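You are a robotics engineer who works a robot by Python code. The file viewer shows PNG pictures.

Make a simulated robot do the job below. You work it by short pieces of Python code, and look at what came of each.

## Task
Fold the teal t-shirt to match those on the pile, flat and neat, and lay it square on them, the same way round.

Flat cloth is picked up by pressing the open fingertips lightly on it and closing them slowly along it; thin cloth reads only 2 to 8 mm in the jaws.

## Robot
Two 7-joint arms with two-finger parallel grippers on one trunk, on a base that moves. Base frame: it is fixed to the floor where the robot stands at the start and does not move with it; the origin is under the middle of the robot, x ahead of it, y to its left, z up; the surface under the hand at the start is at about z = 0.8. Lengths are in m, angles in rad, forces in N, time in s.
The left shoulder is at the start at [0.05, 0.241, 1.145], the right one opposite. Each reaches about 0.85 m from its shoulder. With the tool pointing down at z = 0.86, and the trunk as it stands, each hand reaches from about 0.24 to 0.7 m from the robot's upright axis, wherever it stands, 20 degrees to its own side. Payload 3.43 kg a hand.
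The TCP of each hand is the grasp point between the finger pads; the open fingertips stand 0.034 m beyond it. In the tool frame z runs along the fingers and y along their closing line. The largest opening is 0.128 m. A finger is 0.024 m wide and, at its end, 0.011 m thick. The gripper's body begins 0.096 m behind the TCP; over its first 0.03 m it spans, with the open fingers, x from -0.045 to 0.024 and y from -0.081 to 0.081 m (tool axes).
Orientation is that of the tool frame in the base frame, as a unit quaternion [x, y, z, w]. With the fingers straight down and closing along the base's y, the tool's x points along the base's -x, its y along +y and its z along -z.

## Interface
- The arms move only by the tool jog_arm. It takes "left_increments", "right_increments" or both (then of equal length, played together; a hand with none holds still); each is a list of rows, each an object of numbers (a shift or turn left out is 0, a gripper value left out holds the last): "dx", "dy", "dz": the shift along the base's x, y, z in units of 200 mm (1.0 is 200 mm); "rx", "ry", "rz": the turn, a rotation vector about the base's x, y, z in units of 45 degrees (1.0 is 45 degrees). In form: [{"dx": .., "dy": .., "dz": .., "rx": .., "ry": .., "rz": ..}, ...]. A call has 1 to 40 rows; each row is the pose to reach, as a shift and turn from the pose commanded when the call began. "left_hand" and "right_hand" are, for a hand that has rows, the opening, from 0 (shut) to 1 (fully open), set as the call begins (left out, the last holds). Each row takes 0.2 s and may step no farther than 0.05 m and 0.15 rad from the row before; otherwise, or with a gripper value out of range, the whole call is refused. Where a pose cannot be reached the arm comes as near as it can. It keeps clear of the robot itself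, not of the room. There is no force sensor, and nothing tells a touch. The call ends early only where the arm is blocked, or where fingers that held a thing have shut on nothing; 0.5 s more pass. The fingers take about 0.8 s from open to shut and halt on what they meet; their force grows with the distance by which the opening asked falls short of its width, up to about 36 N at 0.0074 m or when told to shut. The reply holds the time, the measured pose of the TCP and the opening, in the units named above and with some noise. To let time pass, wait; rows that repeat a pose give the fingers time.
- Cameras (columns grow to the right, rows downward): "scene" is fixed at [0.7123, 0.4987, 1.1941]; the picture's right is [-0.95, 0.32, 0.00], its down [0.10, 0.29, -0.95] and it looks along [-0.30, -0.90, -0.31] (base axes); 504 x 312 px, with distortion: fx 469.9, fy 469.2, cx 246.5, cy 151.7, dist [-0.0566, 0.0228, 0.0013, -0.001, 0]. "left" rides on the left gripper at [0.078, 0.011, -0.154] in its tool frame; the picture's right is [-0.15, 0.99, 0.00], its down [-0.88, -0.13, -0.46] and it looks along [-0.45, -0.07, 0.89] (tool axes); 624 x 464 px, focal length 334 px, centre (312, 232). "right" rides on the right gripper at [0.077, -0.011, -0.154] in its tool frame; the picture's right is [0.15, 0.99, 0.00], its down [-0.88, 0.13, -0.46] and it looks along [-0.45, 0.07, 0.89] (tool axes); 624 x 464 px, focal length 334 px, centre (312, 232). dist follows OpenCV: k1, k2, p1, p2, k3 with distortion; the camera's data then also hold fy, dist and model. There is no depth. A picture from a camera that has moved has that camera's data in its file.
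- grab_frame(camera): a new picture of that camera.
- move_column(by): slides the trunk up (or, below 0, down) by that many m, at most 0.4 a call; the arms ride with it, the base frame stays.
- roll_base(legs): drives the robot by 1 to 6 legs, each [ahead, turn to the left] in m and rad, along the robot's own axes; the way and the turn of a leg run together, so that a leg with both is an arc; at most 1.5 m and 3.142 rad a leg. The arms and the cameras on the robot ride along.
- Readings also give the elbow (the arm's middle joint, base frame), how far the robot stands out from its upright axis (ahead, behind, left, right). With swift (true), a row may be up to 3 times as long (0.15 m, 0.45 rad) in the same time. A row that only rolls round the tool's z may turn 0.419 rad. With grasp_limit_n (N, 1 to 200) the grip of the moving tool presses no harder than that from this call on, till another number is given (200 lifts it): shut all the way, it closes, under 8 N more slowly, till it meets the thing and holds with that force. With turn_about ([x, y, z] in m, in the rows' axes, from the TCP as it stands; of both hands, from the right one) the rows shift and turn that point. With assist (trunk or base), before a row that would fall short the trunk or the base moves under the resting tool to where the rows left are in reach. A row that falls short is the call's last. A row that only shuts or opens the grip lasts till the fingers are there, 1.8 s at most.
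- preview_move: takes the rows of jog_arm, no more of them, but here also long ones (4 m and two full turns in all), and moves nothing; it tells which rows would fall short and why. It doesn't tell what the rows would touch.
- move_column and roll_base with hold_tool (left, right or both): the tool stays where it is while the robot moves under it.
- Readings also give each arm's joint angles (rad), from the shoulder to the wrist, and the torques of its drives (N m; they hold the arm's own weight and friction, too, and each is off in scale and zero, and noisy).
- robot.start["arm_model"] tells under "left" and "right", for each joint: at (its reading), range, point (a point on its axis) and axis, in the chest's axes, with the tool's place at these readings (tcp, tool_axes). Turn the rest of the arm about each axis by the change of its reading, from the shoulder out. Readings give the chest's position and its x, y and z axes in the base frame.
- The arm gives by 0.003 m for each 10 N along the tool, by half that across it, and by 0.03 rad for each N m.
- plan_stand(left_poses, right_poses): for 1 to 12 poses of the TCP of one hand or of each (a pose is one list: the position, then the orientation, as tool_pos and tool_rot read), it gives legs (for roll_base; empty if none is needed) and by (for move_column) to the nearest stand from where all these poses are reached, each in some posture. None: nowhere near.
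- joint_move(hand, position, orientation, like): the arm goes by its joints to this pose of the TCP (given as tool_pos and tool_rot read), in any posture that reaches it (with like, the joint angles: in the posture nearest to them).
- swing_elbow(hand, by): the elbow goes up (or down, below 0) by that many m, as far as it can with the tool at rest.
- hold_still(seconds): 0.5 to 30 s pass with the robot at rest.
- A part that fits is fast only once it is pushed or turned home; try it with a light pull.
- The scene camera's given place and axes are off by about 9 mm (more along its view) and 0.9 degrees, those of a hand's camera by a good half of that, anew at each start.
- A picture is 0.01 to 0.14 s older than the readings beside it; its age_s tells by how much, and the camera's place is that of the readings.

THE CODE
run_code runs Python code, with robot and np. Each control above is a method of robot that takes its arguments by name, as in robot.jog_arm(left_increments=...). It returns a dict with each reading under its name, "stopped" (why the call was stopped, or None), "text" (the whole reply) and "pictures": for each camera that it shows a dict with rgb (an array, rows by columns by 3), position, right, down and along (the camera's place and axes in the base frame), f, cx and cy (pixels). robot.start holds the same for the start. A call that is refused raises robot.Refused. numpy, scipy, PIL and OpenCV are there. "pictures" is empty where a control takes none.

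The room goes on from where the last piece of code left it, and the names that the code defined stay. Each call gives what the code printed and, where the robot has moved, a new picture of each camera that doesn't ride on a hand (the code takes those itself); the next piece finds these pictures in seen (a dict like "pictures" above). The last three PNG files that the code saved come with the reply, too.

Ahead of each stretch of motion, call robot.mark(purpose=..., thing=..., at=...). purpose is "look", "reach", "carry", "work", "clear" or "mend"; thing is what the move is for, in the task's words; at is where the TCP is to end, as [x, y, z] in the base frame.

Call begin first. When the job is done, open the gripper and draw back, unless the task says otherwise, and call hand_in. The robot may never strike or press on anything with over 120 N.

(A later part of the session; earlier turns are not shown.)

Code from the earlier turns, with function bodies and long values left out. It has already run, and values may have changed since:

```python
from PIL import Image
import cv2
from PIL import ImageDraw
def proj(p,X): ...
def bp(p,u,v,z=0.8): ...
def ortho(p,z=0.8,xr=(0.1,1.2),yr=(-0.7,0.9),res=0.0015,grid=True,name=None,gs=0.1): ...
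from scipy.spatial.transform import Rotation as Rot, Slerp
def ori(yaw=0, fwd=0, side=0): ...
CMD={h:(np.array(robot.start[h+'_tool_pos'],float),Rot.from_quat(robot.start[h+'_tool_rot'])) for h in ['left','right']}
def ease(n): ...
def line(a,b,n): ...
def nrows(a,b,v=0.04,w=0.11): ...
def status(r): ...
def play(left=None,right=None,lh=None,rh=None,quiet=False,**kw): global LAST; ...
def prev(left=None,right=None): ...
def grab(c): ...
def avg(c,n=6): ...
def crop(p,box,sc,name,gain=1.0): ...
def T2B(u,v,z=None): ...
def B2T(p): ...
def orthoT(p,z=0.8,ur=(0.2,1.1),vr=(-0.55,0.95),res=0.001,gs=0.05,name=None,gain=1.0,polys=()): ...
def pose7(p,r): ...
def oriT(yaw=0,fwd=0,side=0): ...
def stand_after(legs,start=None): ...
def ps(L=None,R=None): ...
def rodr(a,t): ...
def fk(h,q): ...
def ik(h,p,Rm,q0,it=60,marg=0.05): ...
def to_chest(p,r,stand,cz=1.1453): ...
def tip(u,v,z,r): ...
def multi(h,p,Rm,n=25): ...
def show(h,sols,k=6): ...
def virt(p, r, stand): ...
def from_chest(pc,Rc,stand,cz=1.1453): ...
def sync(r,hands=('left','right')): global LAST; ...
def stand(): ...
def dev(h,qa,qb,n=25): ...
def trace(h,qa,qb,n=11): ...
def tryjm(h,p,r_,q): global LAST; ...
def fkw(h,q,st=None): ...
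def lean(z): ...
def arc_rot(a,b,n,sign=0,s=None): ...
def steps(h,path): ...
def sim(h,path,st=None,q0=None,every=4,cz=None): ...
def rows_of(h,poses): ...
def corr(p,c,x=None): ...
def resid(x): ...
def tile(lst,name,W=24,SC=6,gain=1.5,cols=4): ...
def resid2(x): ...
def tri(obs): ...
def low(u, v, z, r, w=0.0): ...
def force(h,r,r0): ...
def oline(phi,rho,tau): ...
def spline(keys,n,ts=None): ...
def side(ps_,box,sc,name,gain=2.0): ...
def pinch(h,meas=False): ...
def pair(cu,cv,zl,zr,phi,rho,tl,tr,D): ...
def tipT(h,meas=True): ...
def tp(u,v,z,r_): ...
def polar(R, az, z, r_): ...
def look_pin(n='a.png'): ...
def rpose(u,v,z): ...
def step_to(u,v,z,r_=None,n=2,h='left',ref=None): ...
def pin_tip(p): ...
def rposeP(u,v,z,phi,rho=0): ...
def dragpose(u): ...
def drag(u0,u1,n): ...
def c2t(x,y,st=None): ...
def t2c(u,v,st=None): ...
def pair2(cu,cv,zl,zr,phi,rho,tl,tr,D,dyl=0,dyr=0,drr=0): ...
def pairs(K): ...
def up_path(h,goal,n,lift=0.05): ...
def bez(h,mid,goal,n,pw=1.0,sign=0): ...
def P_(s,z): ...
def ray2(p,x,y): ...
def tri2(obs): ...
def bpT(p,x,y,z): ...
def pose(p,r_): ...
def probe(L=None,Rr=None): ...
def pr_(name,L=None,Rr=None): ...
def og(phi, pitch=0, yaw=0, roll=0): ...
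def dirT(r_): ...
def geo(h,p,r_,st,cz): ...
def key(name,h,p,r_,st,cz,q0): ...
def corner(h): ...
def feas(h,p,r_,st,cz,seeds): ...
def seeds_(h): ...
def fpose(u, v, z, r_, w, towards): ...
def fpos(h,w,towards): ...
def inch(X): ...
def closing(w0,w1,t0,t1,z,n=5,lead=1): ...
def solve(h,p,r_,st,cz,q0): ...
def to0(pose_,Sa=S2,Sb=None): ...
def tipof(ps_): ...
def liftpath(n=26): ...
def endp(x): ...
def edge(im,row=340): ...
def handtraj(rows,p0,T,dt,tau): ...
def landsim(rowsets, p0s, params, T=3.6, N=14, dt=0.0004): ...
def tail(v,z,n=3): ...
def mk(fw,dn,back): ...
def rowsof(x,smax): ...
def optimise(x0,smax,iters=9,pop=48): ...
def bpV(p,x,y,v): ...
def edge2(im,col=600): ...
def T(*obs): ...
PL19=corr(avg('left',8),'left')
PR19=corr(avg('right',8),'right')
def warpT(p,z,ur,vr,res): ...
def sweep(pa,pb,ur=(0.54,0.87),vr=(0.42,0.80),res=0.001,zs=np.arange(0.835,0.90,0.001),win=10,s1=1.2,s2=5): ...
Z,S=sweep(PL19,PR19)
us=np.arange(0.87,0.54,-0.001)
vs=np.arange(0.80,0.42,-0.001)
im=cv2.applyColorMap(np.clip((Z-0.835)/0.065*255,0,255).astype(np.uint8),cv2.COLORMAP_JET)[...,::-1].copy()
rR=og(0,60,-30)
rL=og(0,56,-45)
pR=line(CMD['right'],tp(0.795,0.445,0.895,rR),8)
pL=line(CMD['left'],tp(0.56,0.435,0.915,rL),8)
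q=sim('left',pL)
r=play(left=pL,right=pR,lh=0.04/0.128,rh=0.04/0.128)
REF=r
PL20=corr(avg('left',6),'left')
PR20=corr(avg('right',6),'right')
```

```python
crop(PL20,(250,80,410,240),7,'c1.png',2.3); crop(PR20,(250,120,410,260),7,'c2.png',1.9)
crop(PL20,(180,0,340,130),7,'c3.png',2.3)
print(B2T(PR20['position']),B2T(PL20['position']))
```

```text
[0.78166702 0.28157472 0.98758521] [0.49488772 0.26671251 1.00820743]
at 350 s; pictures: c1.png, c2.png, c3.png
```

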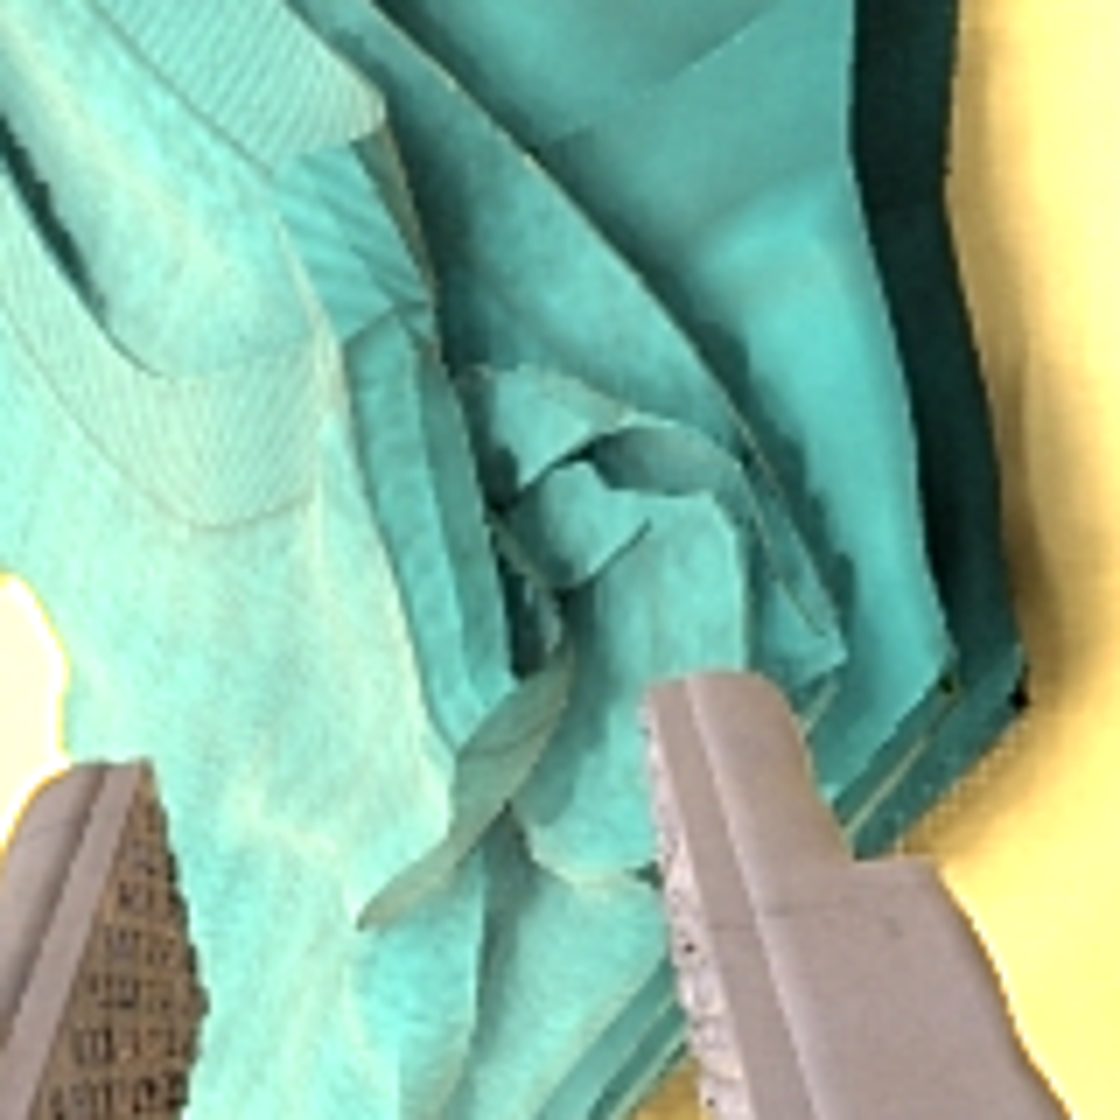

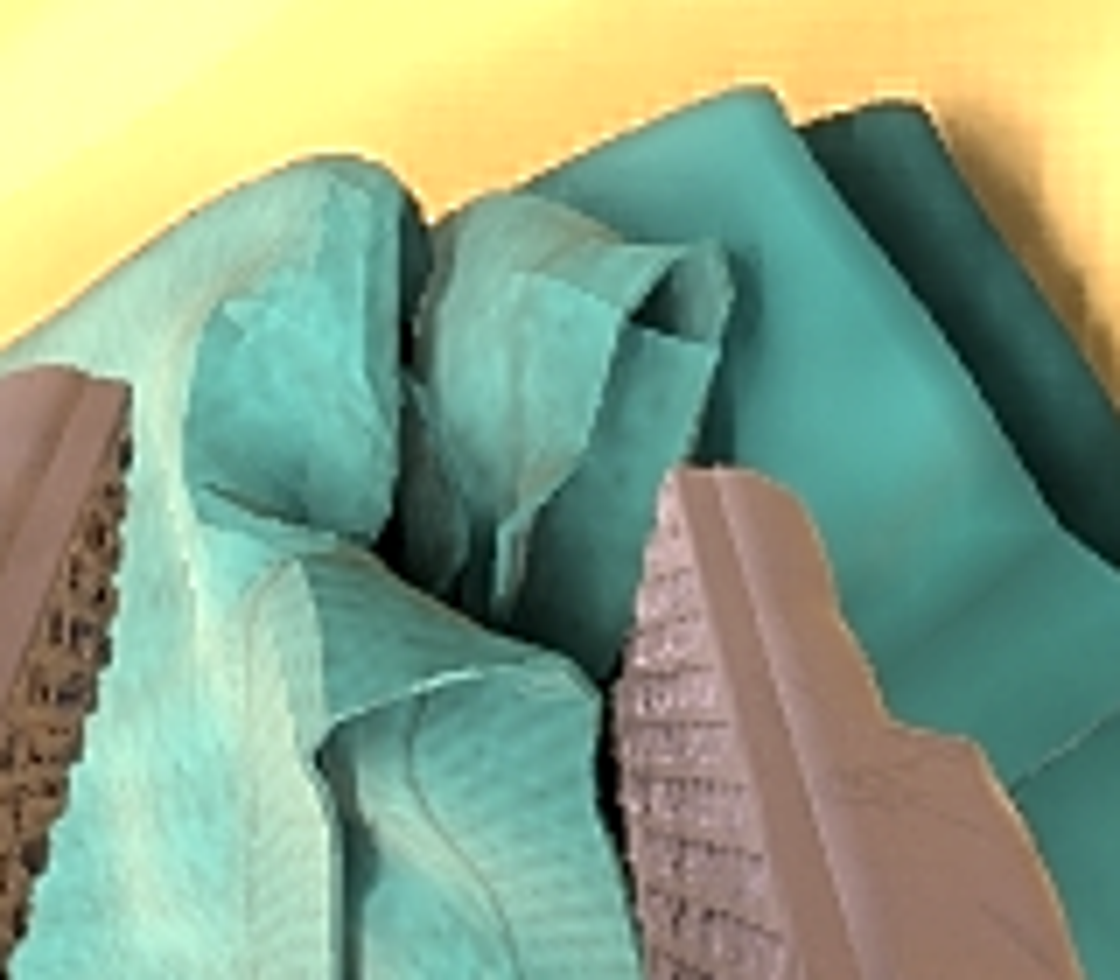

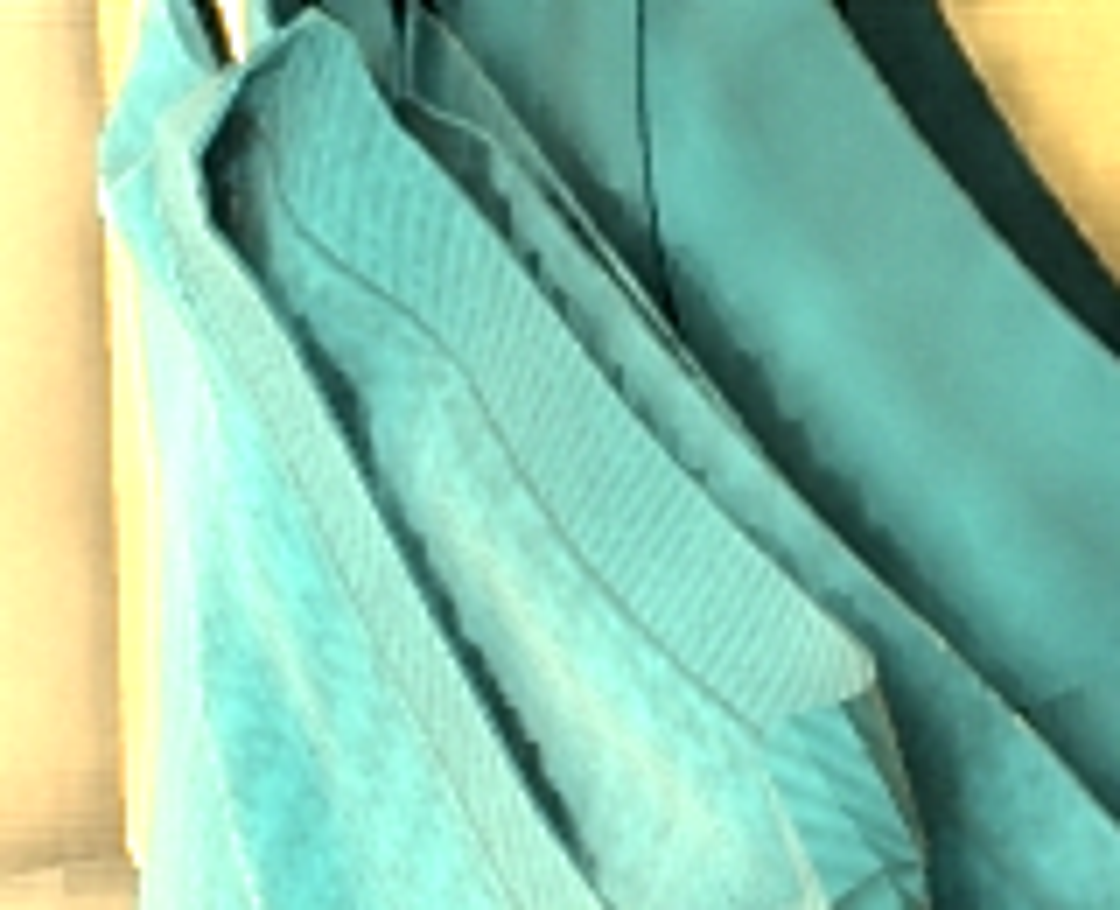

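```python
crop(PL19,(390,0,540,110),7,'c1.png',2.3); crop(PR19,(350,25,450,125),10,'c2.png',1.7); crop(PR19,(330,215,450,320),9,'c3.png',2.0)
```

```text
at 350 s; pictures: c1.png, c2.png, c3.png
```

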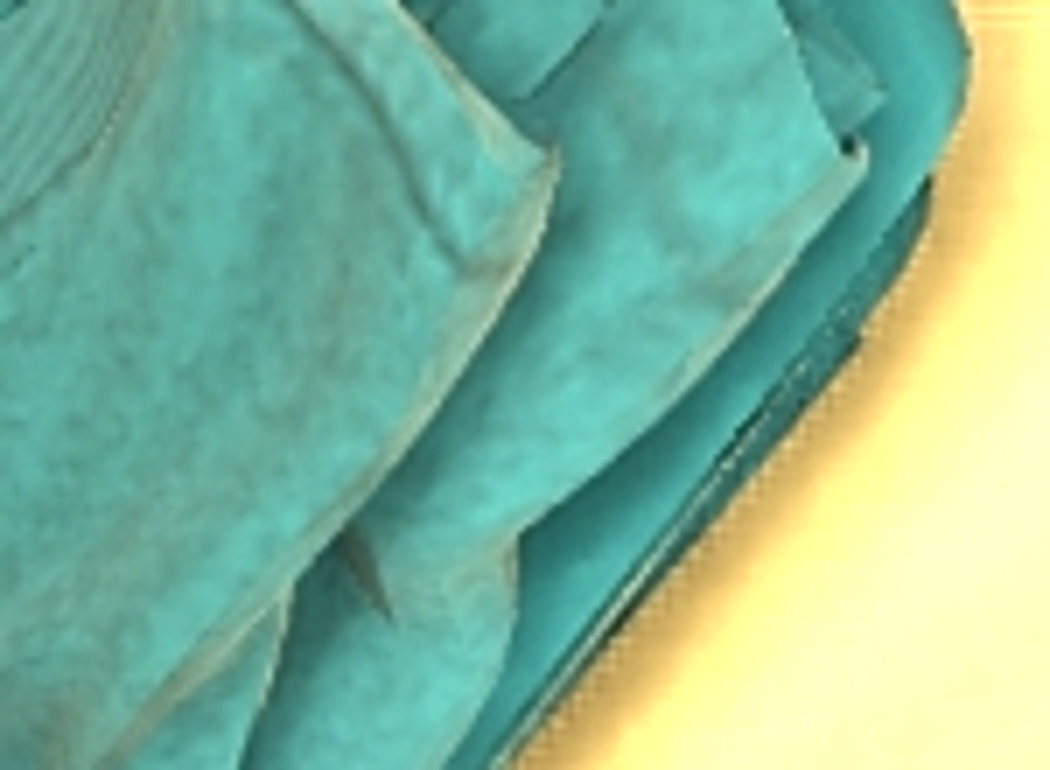

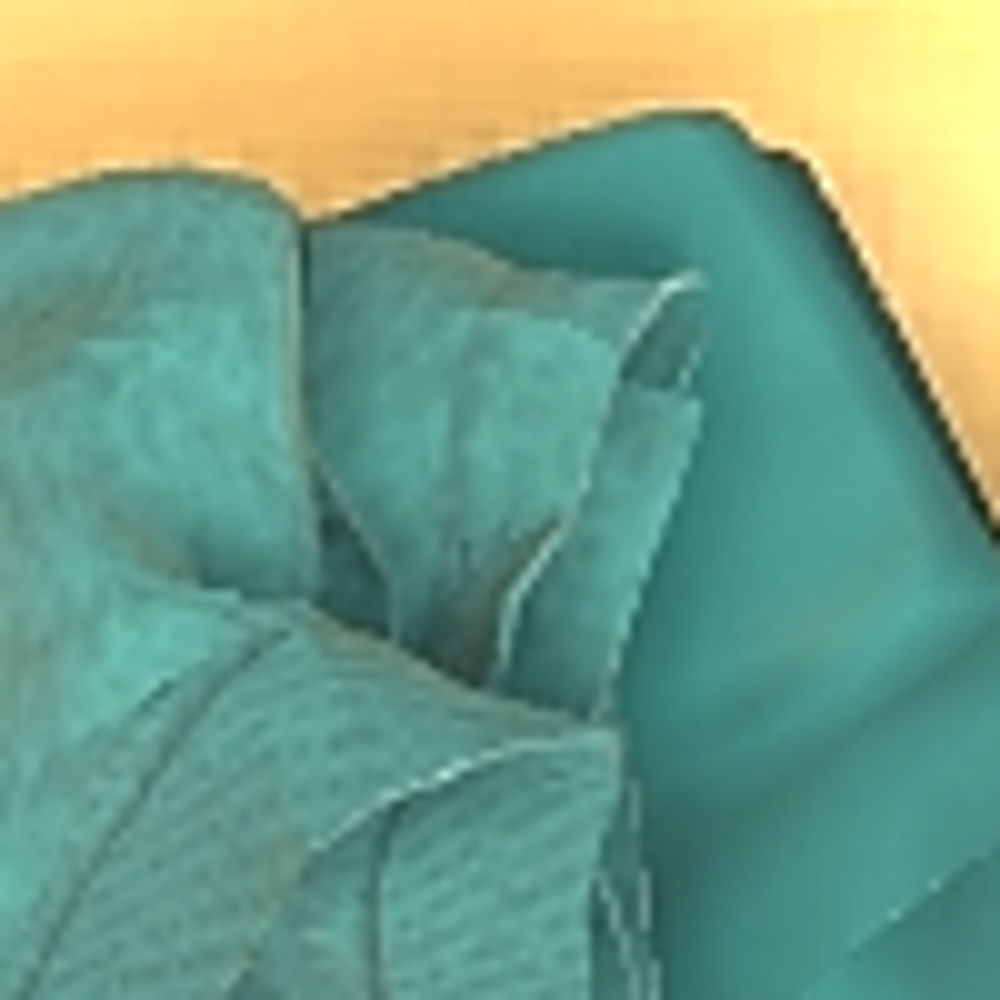

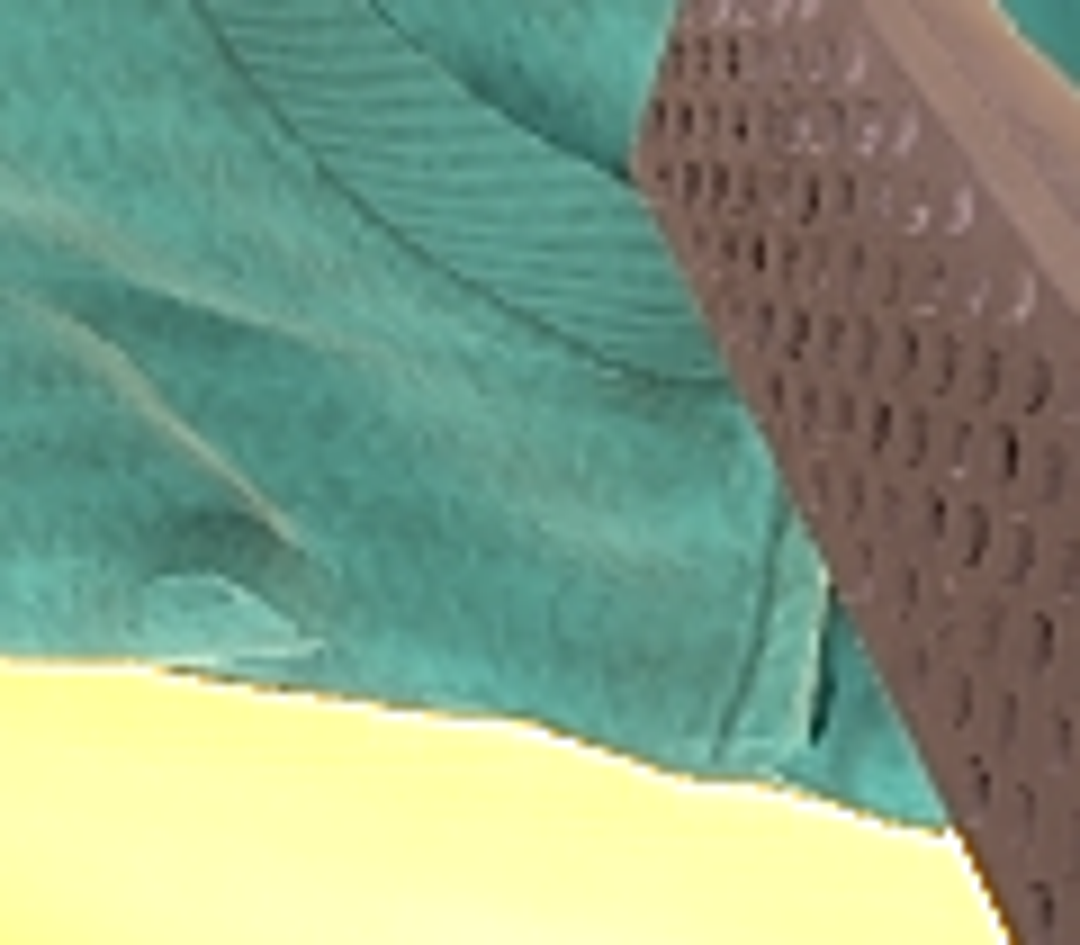

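```python
print('near corner',tri2([(PL19,469.3,21.4),(PL20,331.4,175),(PR19,420,297.8)]),tri2([(PL19,469.3,21.4),(PR19,420,297.8)]),tri2([(PL19,469.3,21.4),(PL20,331.4,175)]))
print('near line end',tri2([(PL19,456.4,38.6),(PL20,315,191.4),(PR19,410,298.9)]),tri2([(PL19,456.4,38.6),(PR19,410,298.9)]))
print('near hem',tri2([(PL19,516.4,14.3),(PL20,370.7,174.3)]))
print('near dogear',tri2([(PL19,390+520/7,100/7),(PL20,250+565/7,80+595/7)]))
for n,a,b in [('hem flap corner',(412.5,61.5),(339.3,165.7)),('hem flap 2',(396,56.2),(323.6,159.3)),('hem corner',(420,52.5),(352.1,154.3)),('sh inner',(381,85),(303.6,197.1)),('sh corner',(379.5,46.5),(305,147.1)),('collar tip',(411.5,98.5),(331.4,213.6)),('rib end',(350+29,25+63),(250+300/7,120+555/7)),('dent',(350+11,25+52),(250+195/7,120+480/7))]:
    print(n,tri2([(PR19,*a),(PR20,*b)]))
# draw candidate rays
def dots(p,pts,box,sc,name,gain=2.0):
    im=Image.fromarray(np.clip(p['rgb'].astype(float)*gain,0,255).astype(np.uint8)).crop(box)
    im=im.resize((im.width*sc,im.height*sc),Image.BICUBIC); D=ImageDraw.Draw(im)
    for q,col,lab in pts:
        uv,d=proj(p,np.array(T2B(*q))); x=(uv[0]-box[0])*sc; y=(uv[1]-box[1])*sc
        D.ellipse([x-3,y-3,x+3,y+3],fill=col); D.text((x+5,y-5),lab,fill=col)
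    im.save(name)
for x,y in [(301.7,212.1),(314.6,192.9),(331.4,175),(305,95),(312.1,123.6),(299,129),(322,177)]:
    print((x,y),[bpT(PL20,x,y,z)[:2] for z in (0.85,0.86,0.87,0.88,0.89)])
```

```text
near corner (array([0.5873, 0.4727, 0.8677]), [0.0014, 0.0016, 0.0022]) (array([0.5876, 0.4722, 0.8715]), [0.001, 0.001]) (array([0.5883, 0.4726, 0.8658]), [0.0008, 0.0008])
near line end (array([0.5861, 0.4824, 0.8782]), [0.0011, 0.0028, 0.0021]) (array([0.587 , 0.4821, 0.8759]), [0.0003, 0.0003])
near hem (array([0.571 , 0.4594, 0.844 ]), [0.0002, 0.0002])
near dogear (array([0.5957, 0.4717, 0.8618]), [0.0004, 0.0004])
hem flap corner (array([0.8189, 0.47  , 0.8518]), [0.0001, 0.0001])
hem flap 2 (array([0.8266, 0.484 , 0.8548]), [0.0003, 0.0003])
hem corner (array([0.826 , 0.4654, 0.8434]), [0.0003, 0.0003])
sh inner (array([0.8024, 0.4955, 0.8684]), [0.0013, 0.0013])
sh corner (array([0.8379, 0.4962, 0.862 ]), [0.0001, 0.0001])
collar tip (array([0.7865, 0.4695, 0.8628]), [0.0, 0.0])
rib end (array([0.8001, 0.4932, 0.8783]), [0.0002, 0.0002])
dent (array([0.8114, 0.5081, 0.8823]), [0.0015, 0.0015])
(301.7, 212.1) [array([0.607, 0.582]), array([0.6  , 0.562]), array([0.593, 0.542]), array([0.586, 0.522]), array([0.579, 0.502])]
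(314.6, 192.9) [array([0.604, 0.536]), array([0.597, 0.519]), array([0.59 , 0.502]), array([0.583, 0.485]), array([0.577, 0.468])]
(331.4, 175) [array([0.598, 0.495]), array([0.591, 0.481]), array([0.585, 0.466]), array([0.578, 0.452]), array([0.572, 0.438])]
(305, 95) [array([0.66 , 0.465]), array([0.65 , 0.452]), array([0.639, 0.44 ]), array([0.629, 0.427]), array([0.619, 0.415])]
(312.1, 123.6) [array([0.641, 0.478]), array([0.632, 0.465]), array([0.623, 0.451]), array([0.613, 0.438]), array([0.604, 0.425])]
(299, 129) [array([0.654, 0.499]), array([0.644, 0.484]), array([0.634, 0.47 ]), array([0.624, 0.455]), array([0.614, 0.44 ])]
(322, 177) [array([0.605, 0.51 ]), array([0.598, 0.494]), array([0.591, 0.479]), array([0.584, 0.464]), array([0.577, 0.448])]
at 350 s; pictures: none, as the robot has not moved
```

```python
def curve3(pa,ptsa,pb,ptsb,zs=np.arange(0.83,0.90,0.0005)):
    B=np.array(ptsb,float); t=np.linspace(0,len(B)-1,300); Bc=np.stack([np.interp(t,np.arange(len(B)),B[:,k]) for k in (0,1)],1)
    for x,y in ptsa:
        best=None
        for z in zs:
            o,d=ray2(pa,x,y); X=o+d*(z-o[2])/d[2]; uv,_=proj(pb,X); e=np.linalg.norm(Bc-uv,axis=1).min()
            if best is None or e<best[0]: best=(e,B2T(X))
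        print((x,y),np.round(best[1],3),'px %.1f'%best[0])
print('rib'); curve3(PL20,[(230.7,5.7),(237.1,17.9),(254.3,38.6),(268.6,57.1),(287.1,76.4)],PR19,[(411.2,100),(409.5,120),(410.5,145),(412.5,170),(415.5,195),(419,225)])
print('hem'); curve3(PL20,[(241,2),(252,16),(266,36),(281,55),(300,76),(326,102)],PR19,[(413,103),(416,130),(421,160),(427,195),(432,225)])
dots(PR20,[((u,v,z),'red','') for u in (0.76,0.78) for v in (0.47,) for z in (0.85,0.86)],(250,120,410,300),6,'c1.png',1.9)
```

```text
rib
(230.7, 5.7) [0.783 0.472 0.858] px 0.1
(237.1, 17.9) [0.769 0.474 0.858] px 0.3
(254.3, 38.6) [0.746 0.478 0.852] px 0.2
(268.6, 57.1) [0.722 0.479 0.849] px 0.2
(287.1, 76.4) [0.698 0.481 0.842] px 0.1
hem
(241, 2) [0.785 0.47  0.847] px 4.2
(252, 16) [0.772 0.476 0.841] px 0.2
(266, 36) [0.741 0.473 0.843] px 0.2
(281, 55) [0.713 0.47  0.843] px 0.2
(300, 76) [0.684 0.468 0.84 ] px 0.1
(326, 102) [0.654 0.471 0.83 ] px 2.5
at 350 s; pictures: c1.png
```

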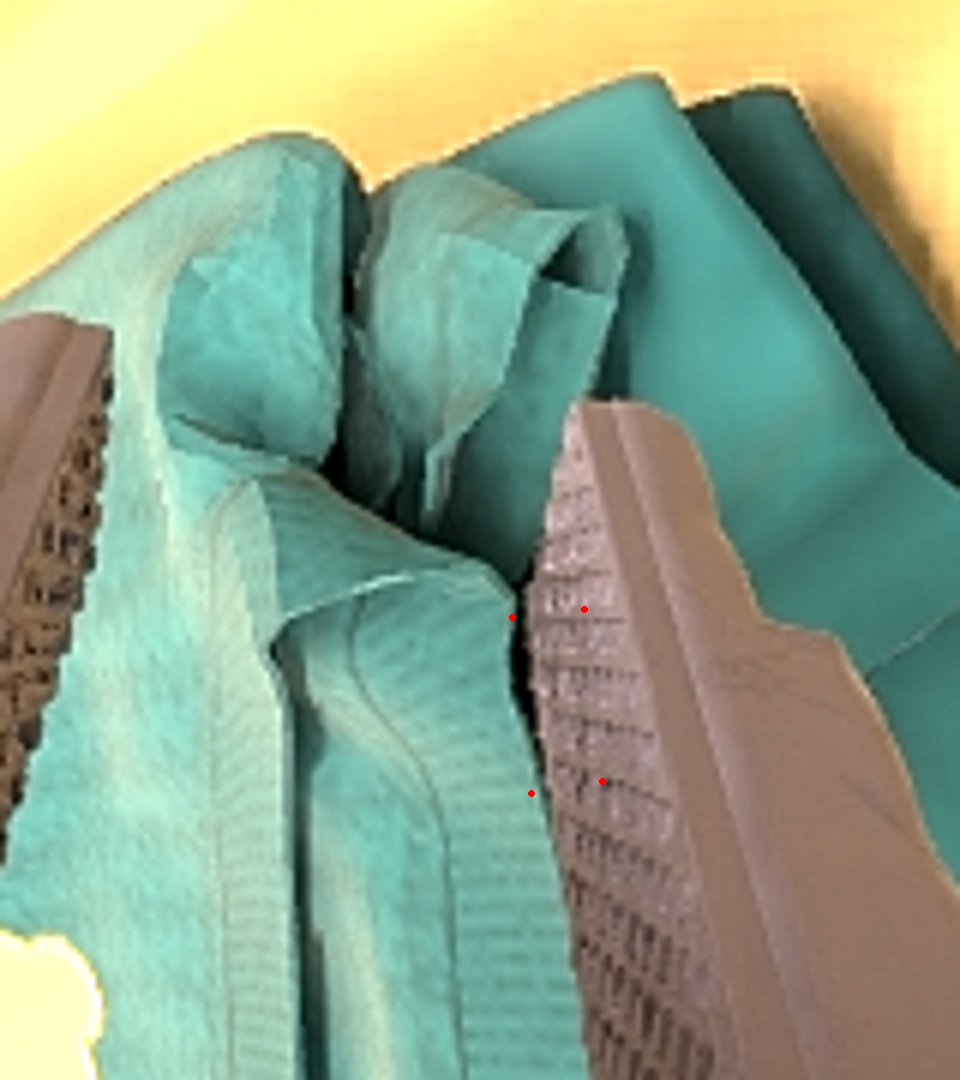

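```python
DN=np.array([0,0,-1.0])
rR=og(0,62,-30); rL=og(0,60,-60)
eR=fpose(0.773,0.462,0.846,rR,0.04,DN); gR=fpose(0.783,0.481,0.846,rR,0.04,DN)
eL=fpose(0.570,0.484,0.858,rL,0.04,DN); gL=fpose(0.592,0.497,0.857,rL,0.04,DN)
def curve(a,c,b,n):
    s=ease(n); sl=Slerp([0,1],Rot.concatenate([a[1],b[1]]))
    return [((1-t)**2*np.asarray(a[0])+2*t*(1-t)*np.asarray(c)+t*t*np.asarray(b[0]),sl(min(t,1.0))) for t in s]
pR=curve(CMD['right'],fpose(0.772,0.446,0.850,rR,0.04,DN)[0],eR,6)
pL=curve(CMD['left'],fpose(0.550,0.468,0.864,rL,0.04,DN)[0],eL,6)
print(steps('right',pR),steps('left',pL))
q=sim('right',pR); sim('right',[gR],q0=q,every=1)
q=sim('left',pL); sim('left',[gL,(gL[0]+np.array(T2B(-0.02,-0.035,0)),rL)],q0=q,every=1)
print([j['range'] for j in robot.start['arm_model']['left']['joints']] if 'joints' in robot.start['arm_model']['left'] else robot.start['arm_model']['left'].keys())
print(prev(left=pL+[gL],right=pR+[gR]))
```

```text
(np.float64(0.008), 0.007) (np.float64(0.016), 0.055)
r 0 [ 1.24  0.86 -1.41  1.27 -2.18  0.41  2.07] e 0.000 elb [ 0.26 -0.46 -0.07] wr [ 0.54 -0.36 -0.11]
r 4 [ 1.18  0.8  -1.37  1.24 -2.34  0.39  2.18] e 0.000 elb [ 0.27 -0.45 -0.08] wr [ 0.54 -0.34 -0.14]
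r 5 [ 1.18  0.78 -1.36  1.22 -2.35  0.39  2.19] e 0.000 elb [ 0.27 -0.45 -0.09] wr [ 0.54 -0.34 -0.14]
r 0 [ 1.22  0.71 -1.41  1.1  -2.25  0.35  2.1 ] e 0.000 elb [ 0.28 -0.43 -0.08] wr [ 0.56 -0.33 -0.14]
l 0 [ 1.6  -0.21 -1.88  1.33 -2.49  1.3   0.18] e 0.000 elb [0.35 0.16 0.  ] wr [ 0.39 -0.13 -0.08]
l 4 [ 1.57 -0.05 -1.96  1.36 -2.65  0.99  0.13] e 0.000 elb [ 0.36  0.21 -0.01] wr [ 0.43 -0.06 -0.12]
l 5 [ 1.57 -0.04 -1.97  1.34 -2.67  0.94  0.12] e 0.000 elb [ 0.36  0.21 -0.01] wr [ 0.44 -0.06 -0.12]
l 0 [ 1.55 -0.09 -1.97  1.2  -2.63  0.86  0.06] e 0.000 elb [ 0.36  0.19 -0.01] wr [ 0.46 -0.07 -0.12]
l 1 [ 1.56 -0.08 -1.96  1.35 -2.67  0.99  0.14] e 0.000 elb [ 0.36  0.2  -0.01] wr [ 0.42 -0.08 -0.12]
dict_keys(['at', 'range', 'point', 'axis', 'slides', 'tcp', 'tool_axes'])
every row is in reach
at 350 s; pictures: scene
```

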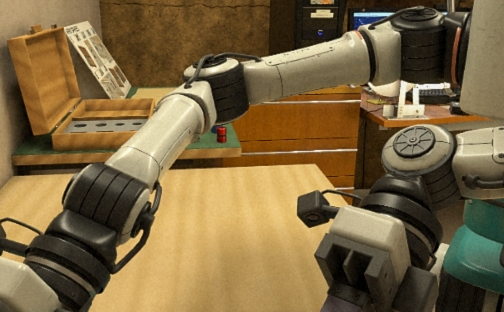

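```python
print(robot.start['arm_model']['left']['range'])
robot.mark(purpose='reach',thing='shoulders of the teal t-shirt',at=list(map(float,gR[0])))
r=play(left=pL,right=pR)
PL21=corr(avg('left',6),'left'); PR21=corr(avg('right',6),'right')
crop(PL21,(200,70,440,280),5,'c1.png',2.0); crop(PR21,(200,70,440,280),5,'c2.png',1.7)
print(force('left',r,REF),force('right',r,REF))
```

```text
[[-1.15192, 2.96706], [-0.40143, 2.56563], [-2.56563, 2.56563], [0.03491, 2.51327], [-2.86234, 2.86234], [-2.00713, 2.00713], [-3.00197, 3.00197]]
t 352.0 stopped None
left [0.6358 0.3603 0.9016] err [-0.0003 -0.0006 -0.0002] rot err 0.002 w 0.0402 q [1.566, -0.04, -1.963, 1.344, -2.67, 0.944, 0.115]
right [0.8347 0.2922 0.8899] err [-0.0004 -0.0002  0.0006] rot err 0.007 w 0.0405 q [1.176, 0.782, -1.356, 1.223, -2.327, 0.394, 2.162]
[ 3.3  1.2 -2.6] [ 2.1  3.2 -1.2]
at 352 s; pictures: scene, c1.png, c2.png
```

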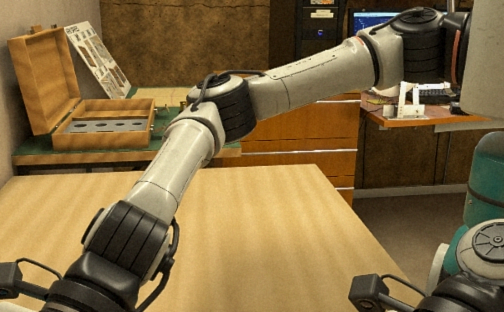

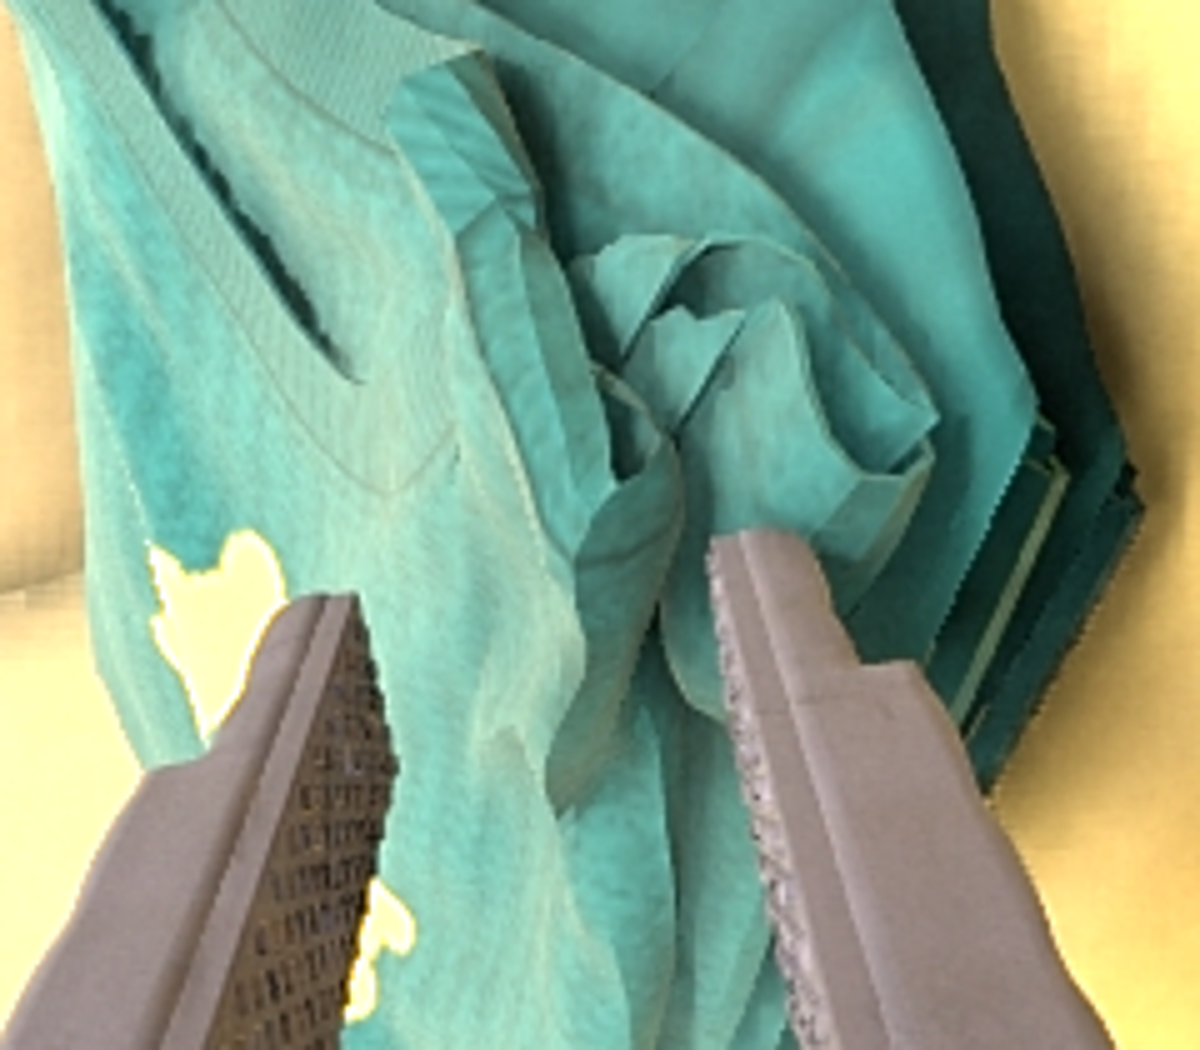

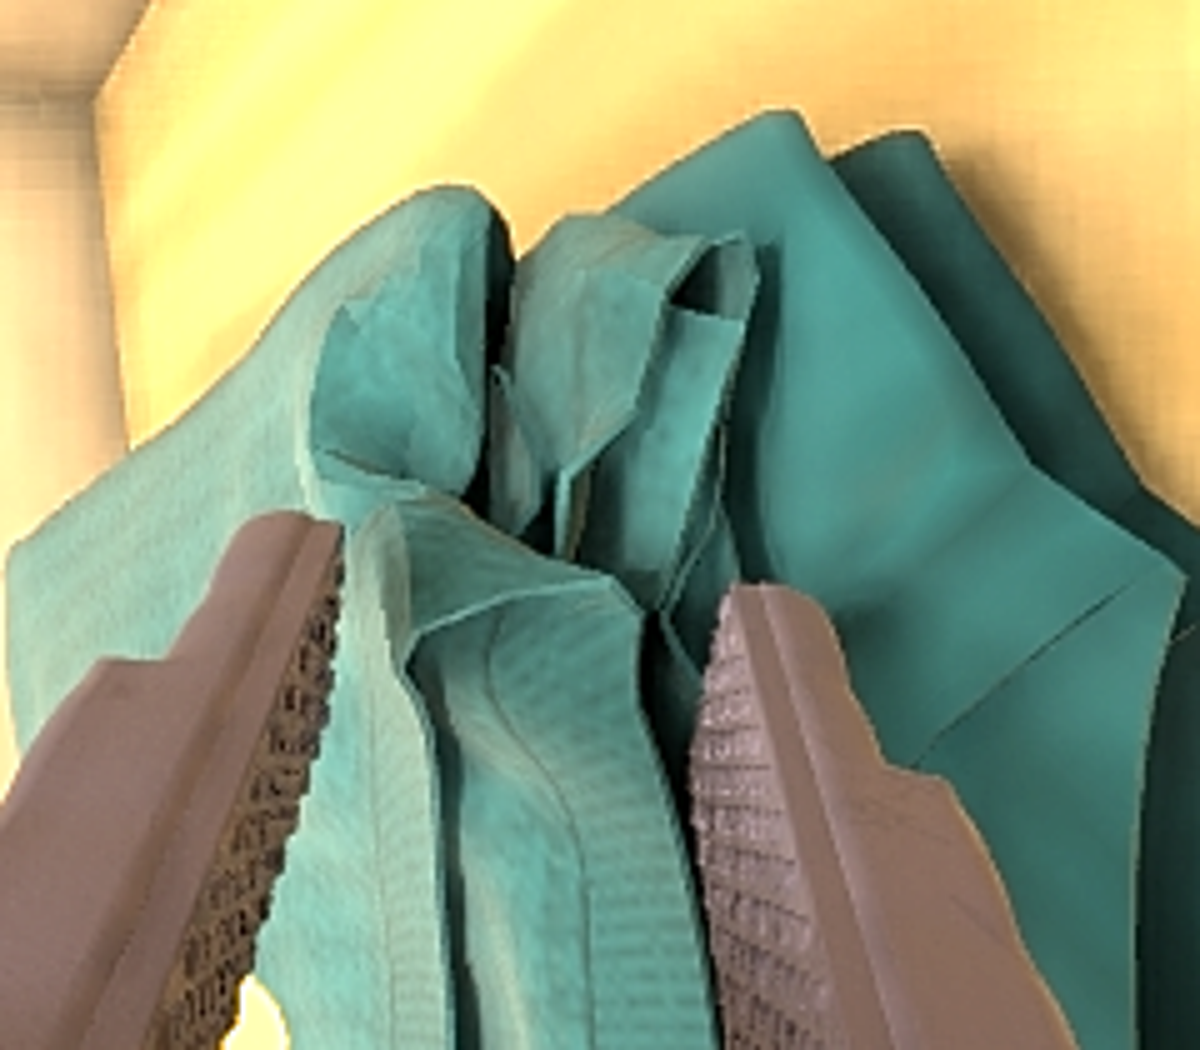

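```python
for n,a,b in [('low corner',(335,159),(331.4,175)),('top corner',(315.6,181.4),(314.6,192.9)),('far end',(311,233),(301.7,212.1)),('collar corner',(296,80),(305,95)),('c2',(308,108),(312.1,123.6)),('flap',(356,130),(351.4,150.7)),('hem c',(387,154),(370.7,174.3))]:
    print(n,tri2([(PL21,*a),(PL20,*b)]))
print('flap top corner',tri2([(PL21,373,165),(PL19,510,21)]))
print('flap bump',tri2([(PL21,200+690/5,70+705/5),(PL20,250+545/7,80+865/7)]))
print('tip',tri2([(PR21,322,185.6),(PR20,331.4,213.6),(PR19,411.5,98.5)]))
print('hem edge corner',[bpT(PR21,332,192,z) for z in (0.84,0.845,0.85,0.855)])
def fcorners(pose,w,towards):
    p,r_=pose; X,Y,Zt=r_.as_matrix().T; sg=1 if Y@towards>0 else -1
    c=p+0.034*Zt+sg*Y*w/2
    return [tuple(B2T(c+sx*0.012*X+sg*Y*t)) for sx in (-1,1) for t in (0,0.011)]
gL=fpose(0.594,0.497,0.852,rL,0.04,DN); gR=fpose(0.783,0.482,0.845,rR,0.04,DN)
print(np.round(fcorners(gL,0.04,DN),3)); print(np.round(fcorners(gR,0.04,DN),3))
dots(PL21,[(q,'red','') for q in fcorners(gL,0.04,DN)]+[(q,'blue','') for q in fcorners(gL,0.04,-DN)]+[(q,'white','') for q in fcorners(CMD['left'],0.04,DN)],(200,70,440,280),5,'c1.png',2.0)
dots(PR21,[(q,'red','') for q in fcorners(gR,0.04,DN)]+[(q,'blue','') for q in fcorners(gR,0.04,-DN)]+[(q,'white','') for q in fcorners(CMD['right'],0.04,DN)],(200,70,440,280),5,'c2.png',1.7)
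```

```text
low corner (array([0.5842, 0.4653, 0.8698]), [0.0008, 0.0008])
top corner (array([0.5782, 0.4716, 0.8861]), [0.0016, 0.0016])
far end (array([0.5948, 0.5479, 0.8678]), [0.0007, 0.0007])
collar corner (array([0.6539, 0.457 , 0.8565]), [0.0003, 0.0003])
c2 (array([0.6309, 0.4633, 0.8606]), [0.0004, 0.0004])
flap (array([0.5939, 0.4573, 0.8491]), [0.0005, 0.0005])
hem c (array([0.5707, 0.4592, 0.844 ]), [0.0002, 0.0002])
flap top corner (array([0.5696, 0.4626, 0.8535]), [0.0003, 0.0003])
flap bump (array([0.5791, 0.5085, 0.8609]), [0.0004, 0.0004])
tip (array([0.7864, 0.4692, 0.8634]), [0.0004, 0.0004, 0.0])
hem edge corner [array([0.785, 0.497, 0.84 ]), array([0.785, 0.489, 0.845]), array([0.784, 0.481, 0.85 ]), array([0.783, 0.473, 0.855])]
[[0.59  0.509 0.862]
 [0.586 0.506 0.852]
 [0.602 0.488 0.862]
 [0.598 0.485 0.852]]
[[0.774 0.49  0.855]
 [0.771 0.486 0.845]
 [0.795 0.478 0.855]
 [0.792 0.474 0.845]]
at 352 s; pictures: c1.png, c2.png
```

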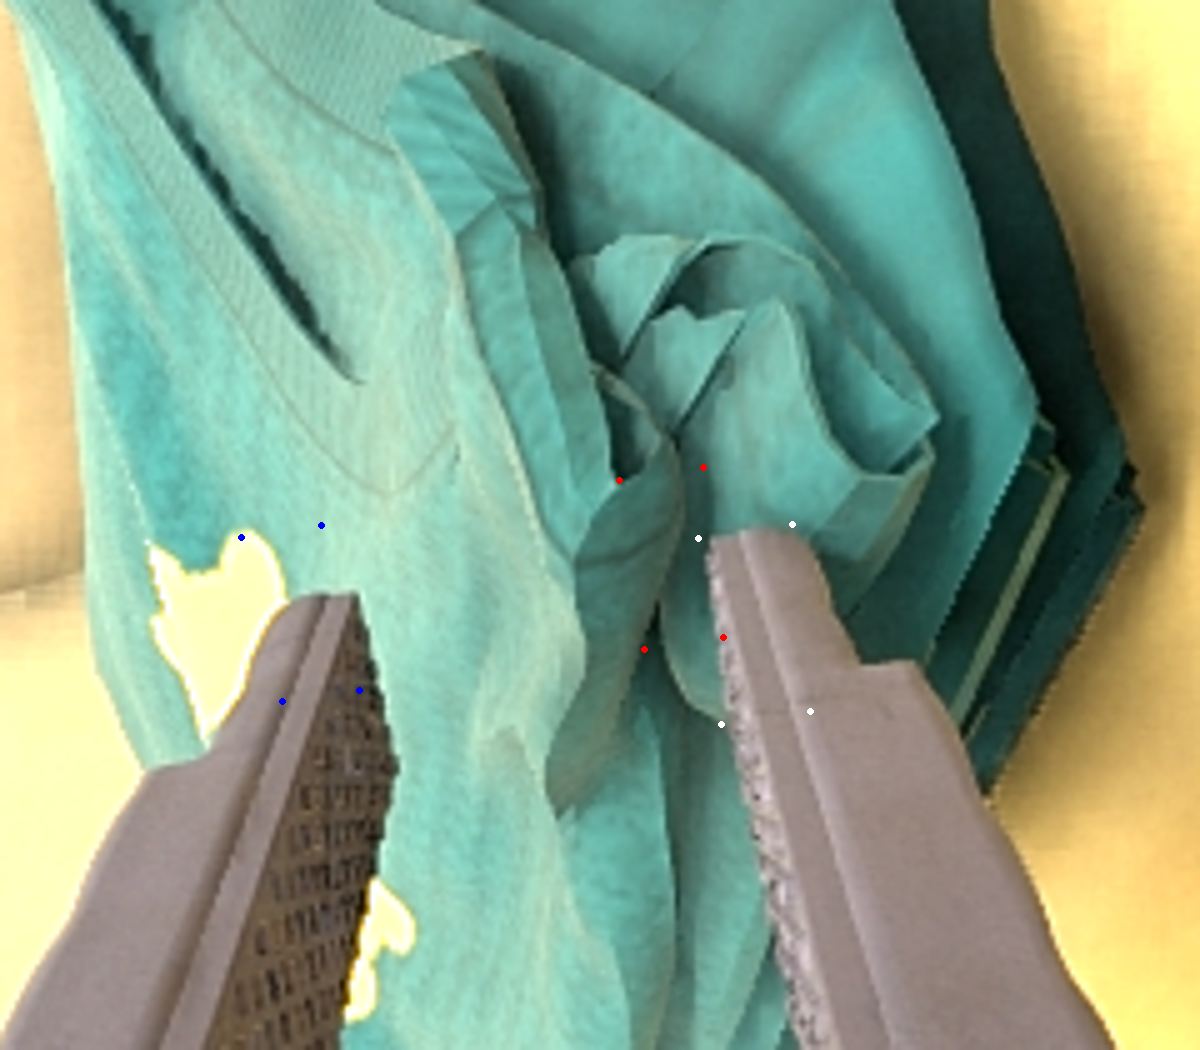

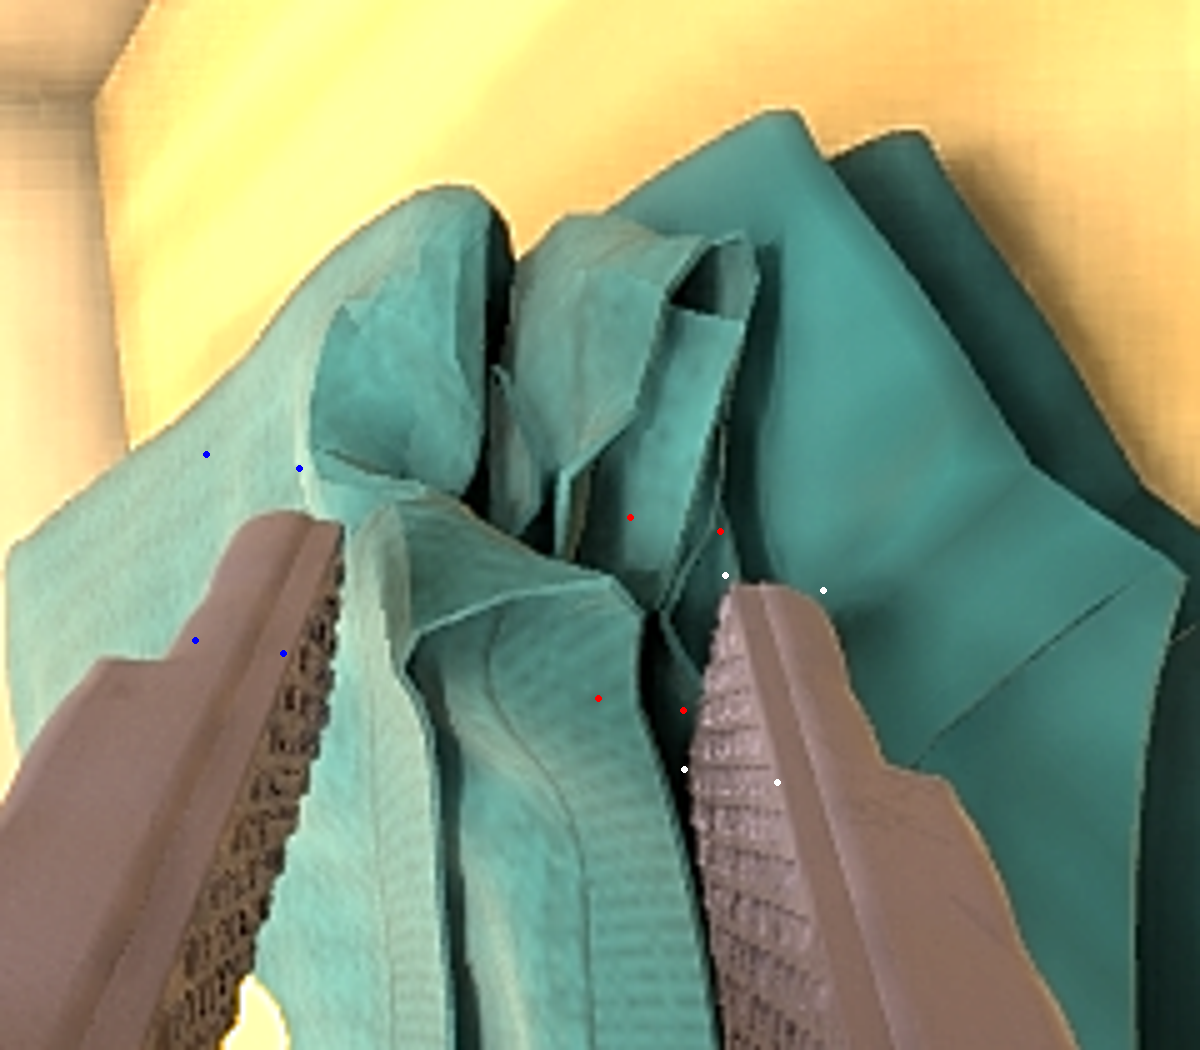

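```python
gL=fpose(0.593,0.494,0.855,rL,0.04,DN); gR=fpose(0.783,0.482,0.847,rR,0.04,DN)
pL=curve(CMD['left'],fpose(0.578,0.487,0.854,rL,0.04,DN)[0],gL,4); pR=line(CMD['right'],gR,4)
r=play(left=pL,right=pR)
PL22=corr(avg('left',4),'left'); PR22=corr(avg('right',4),'right')
crop(PL22,(200,70,440,280),5,'c1.png',2.0); crop(PR22,(200,70,440,280),5,'c2.png',1.7)
```

```text
t 353.2 stopped None
left [0.6608 0.3662 0.8995] err [ 0.0002 -0.0001  0.0007] rot err 0.003 w 0.0402 q [1.543, -0.096, -1.96, 1.192, -2.634, 0.867, 0.054]
right [0.8484 0.3099 0.8908] err [-0.0003 -0.0002  0.0005] rot err 0.004 w 0.0405 q [1.206, 0.705, -1.377, 1.1, -2.25, 0.358, 2.082]
at 353 s; pictures: scene, c1.png, c2.png
```

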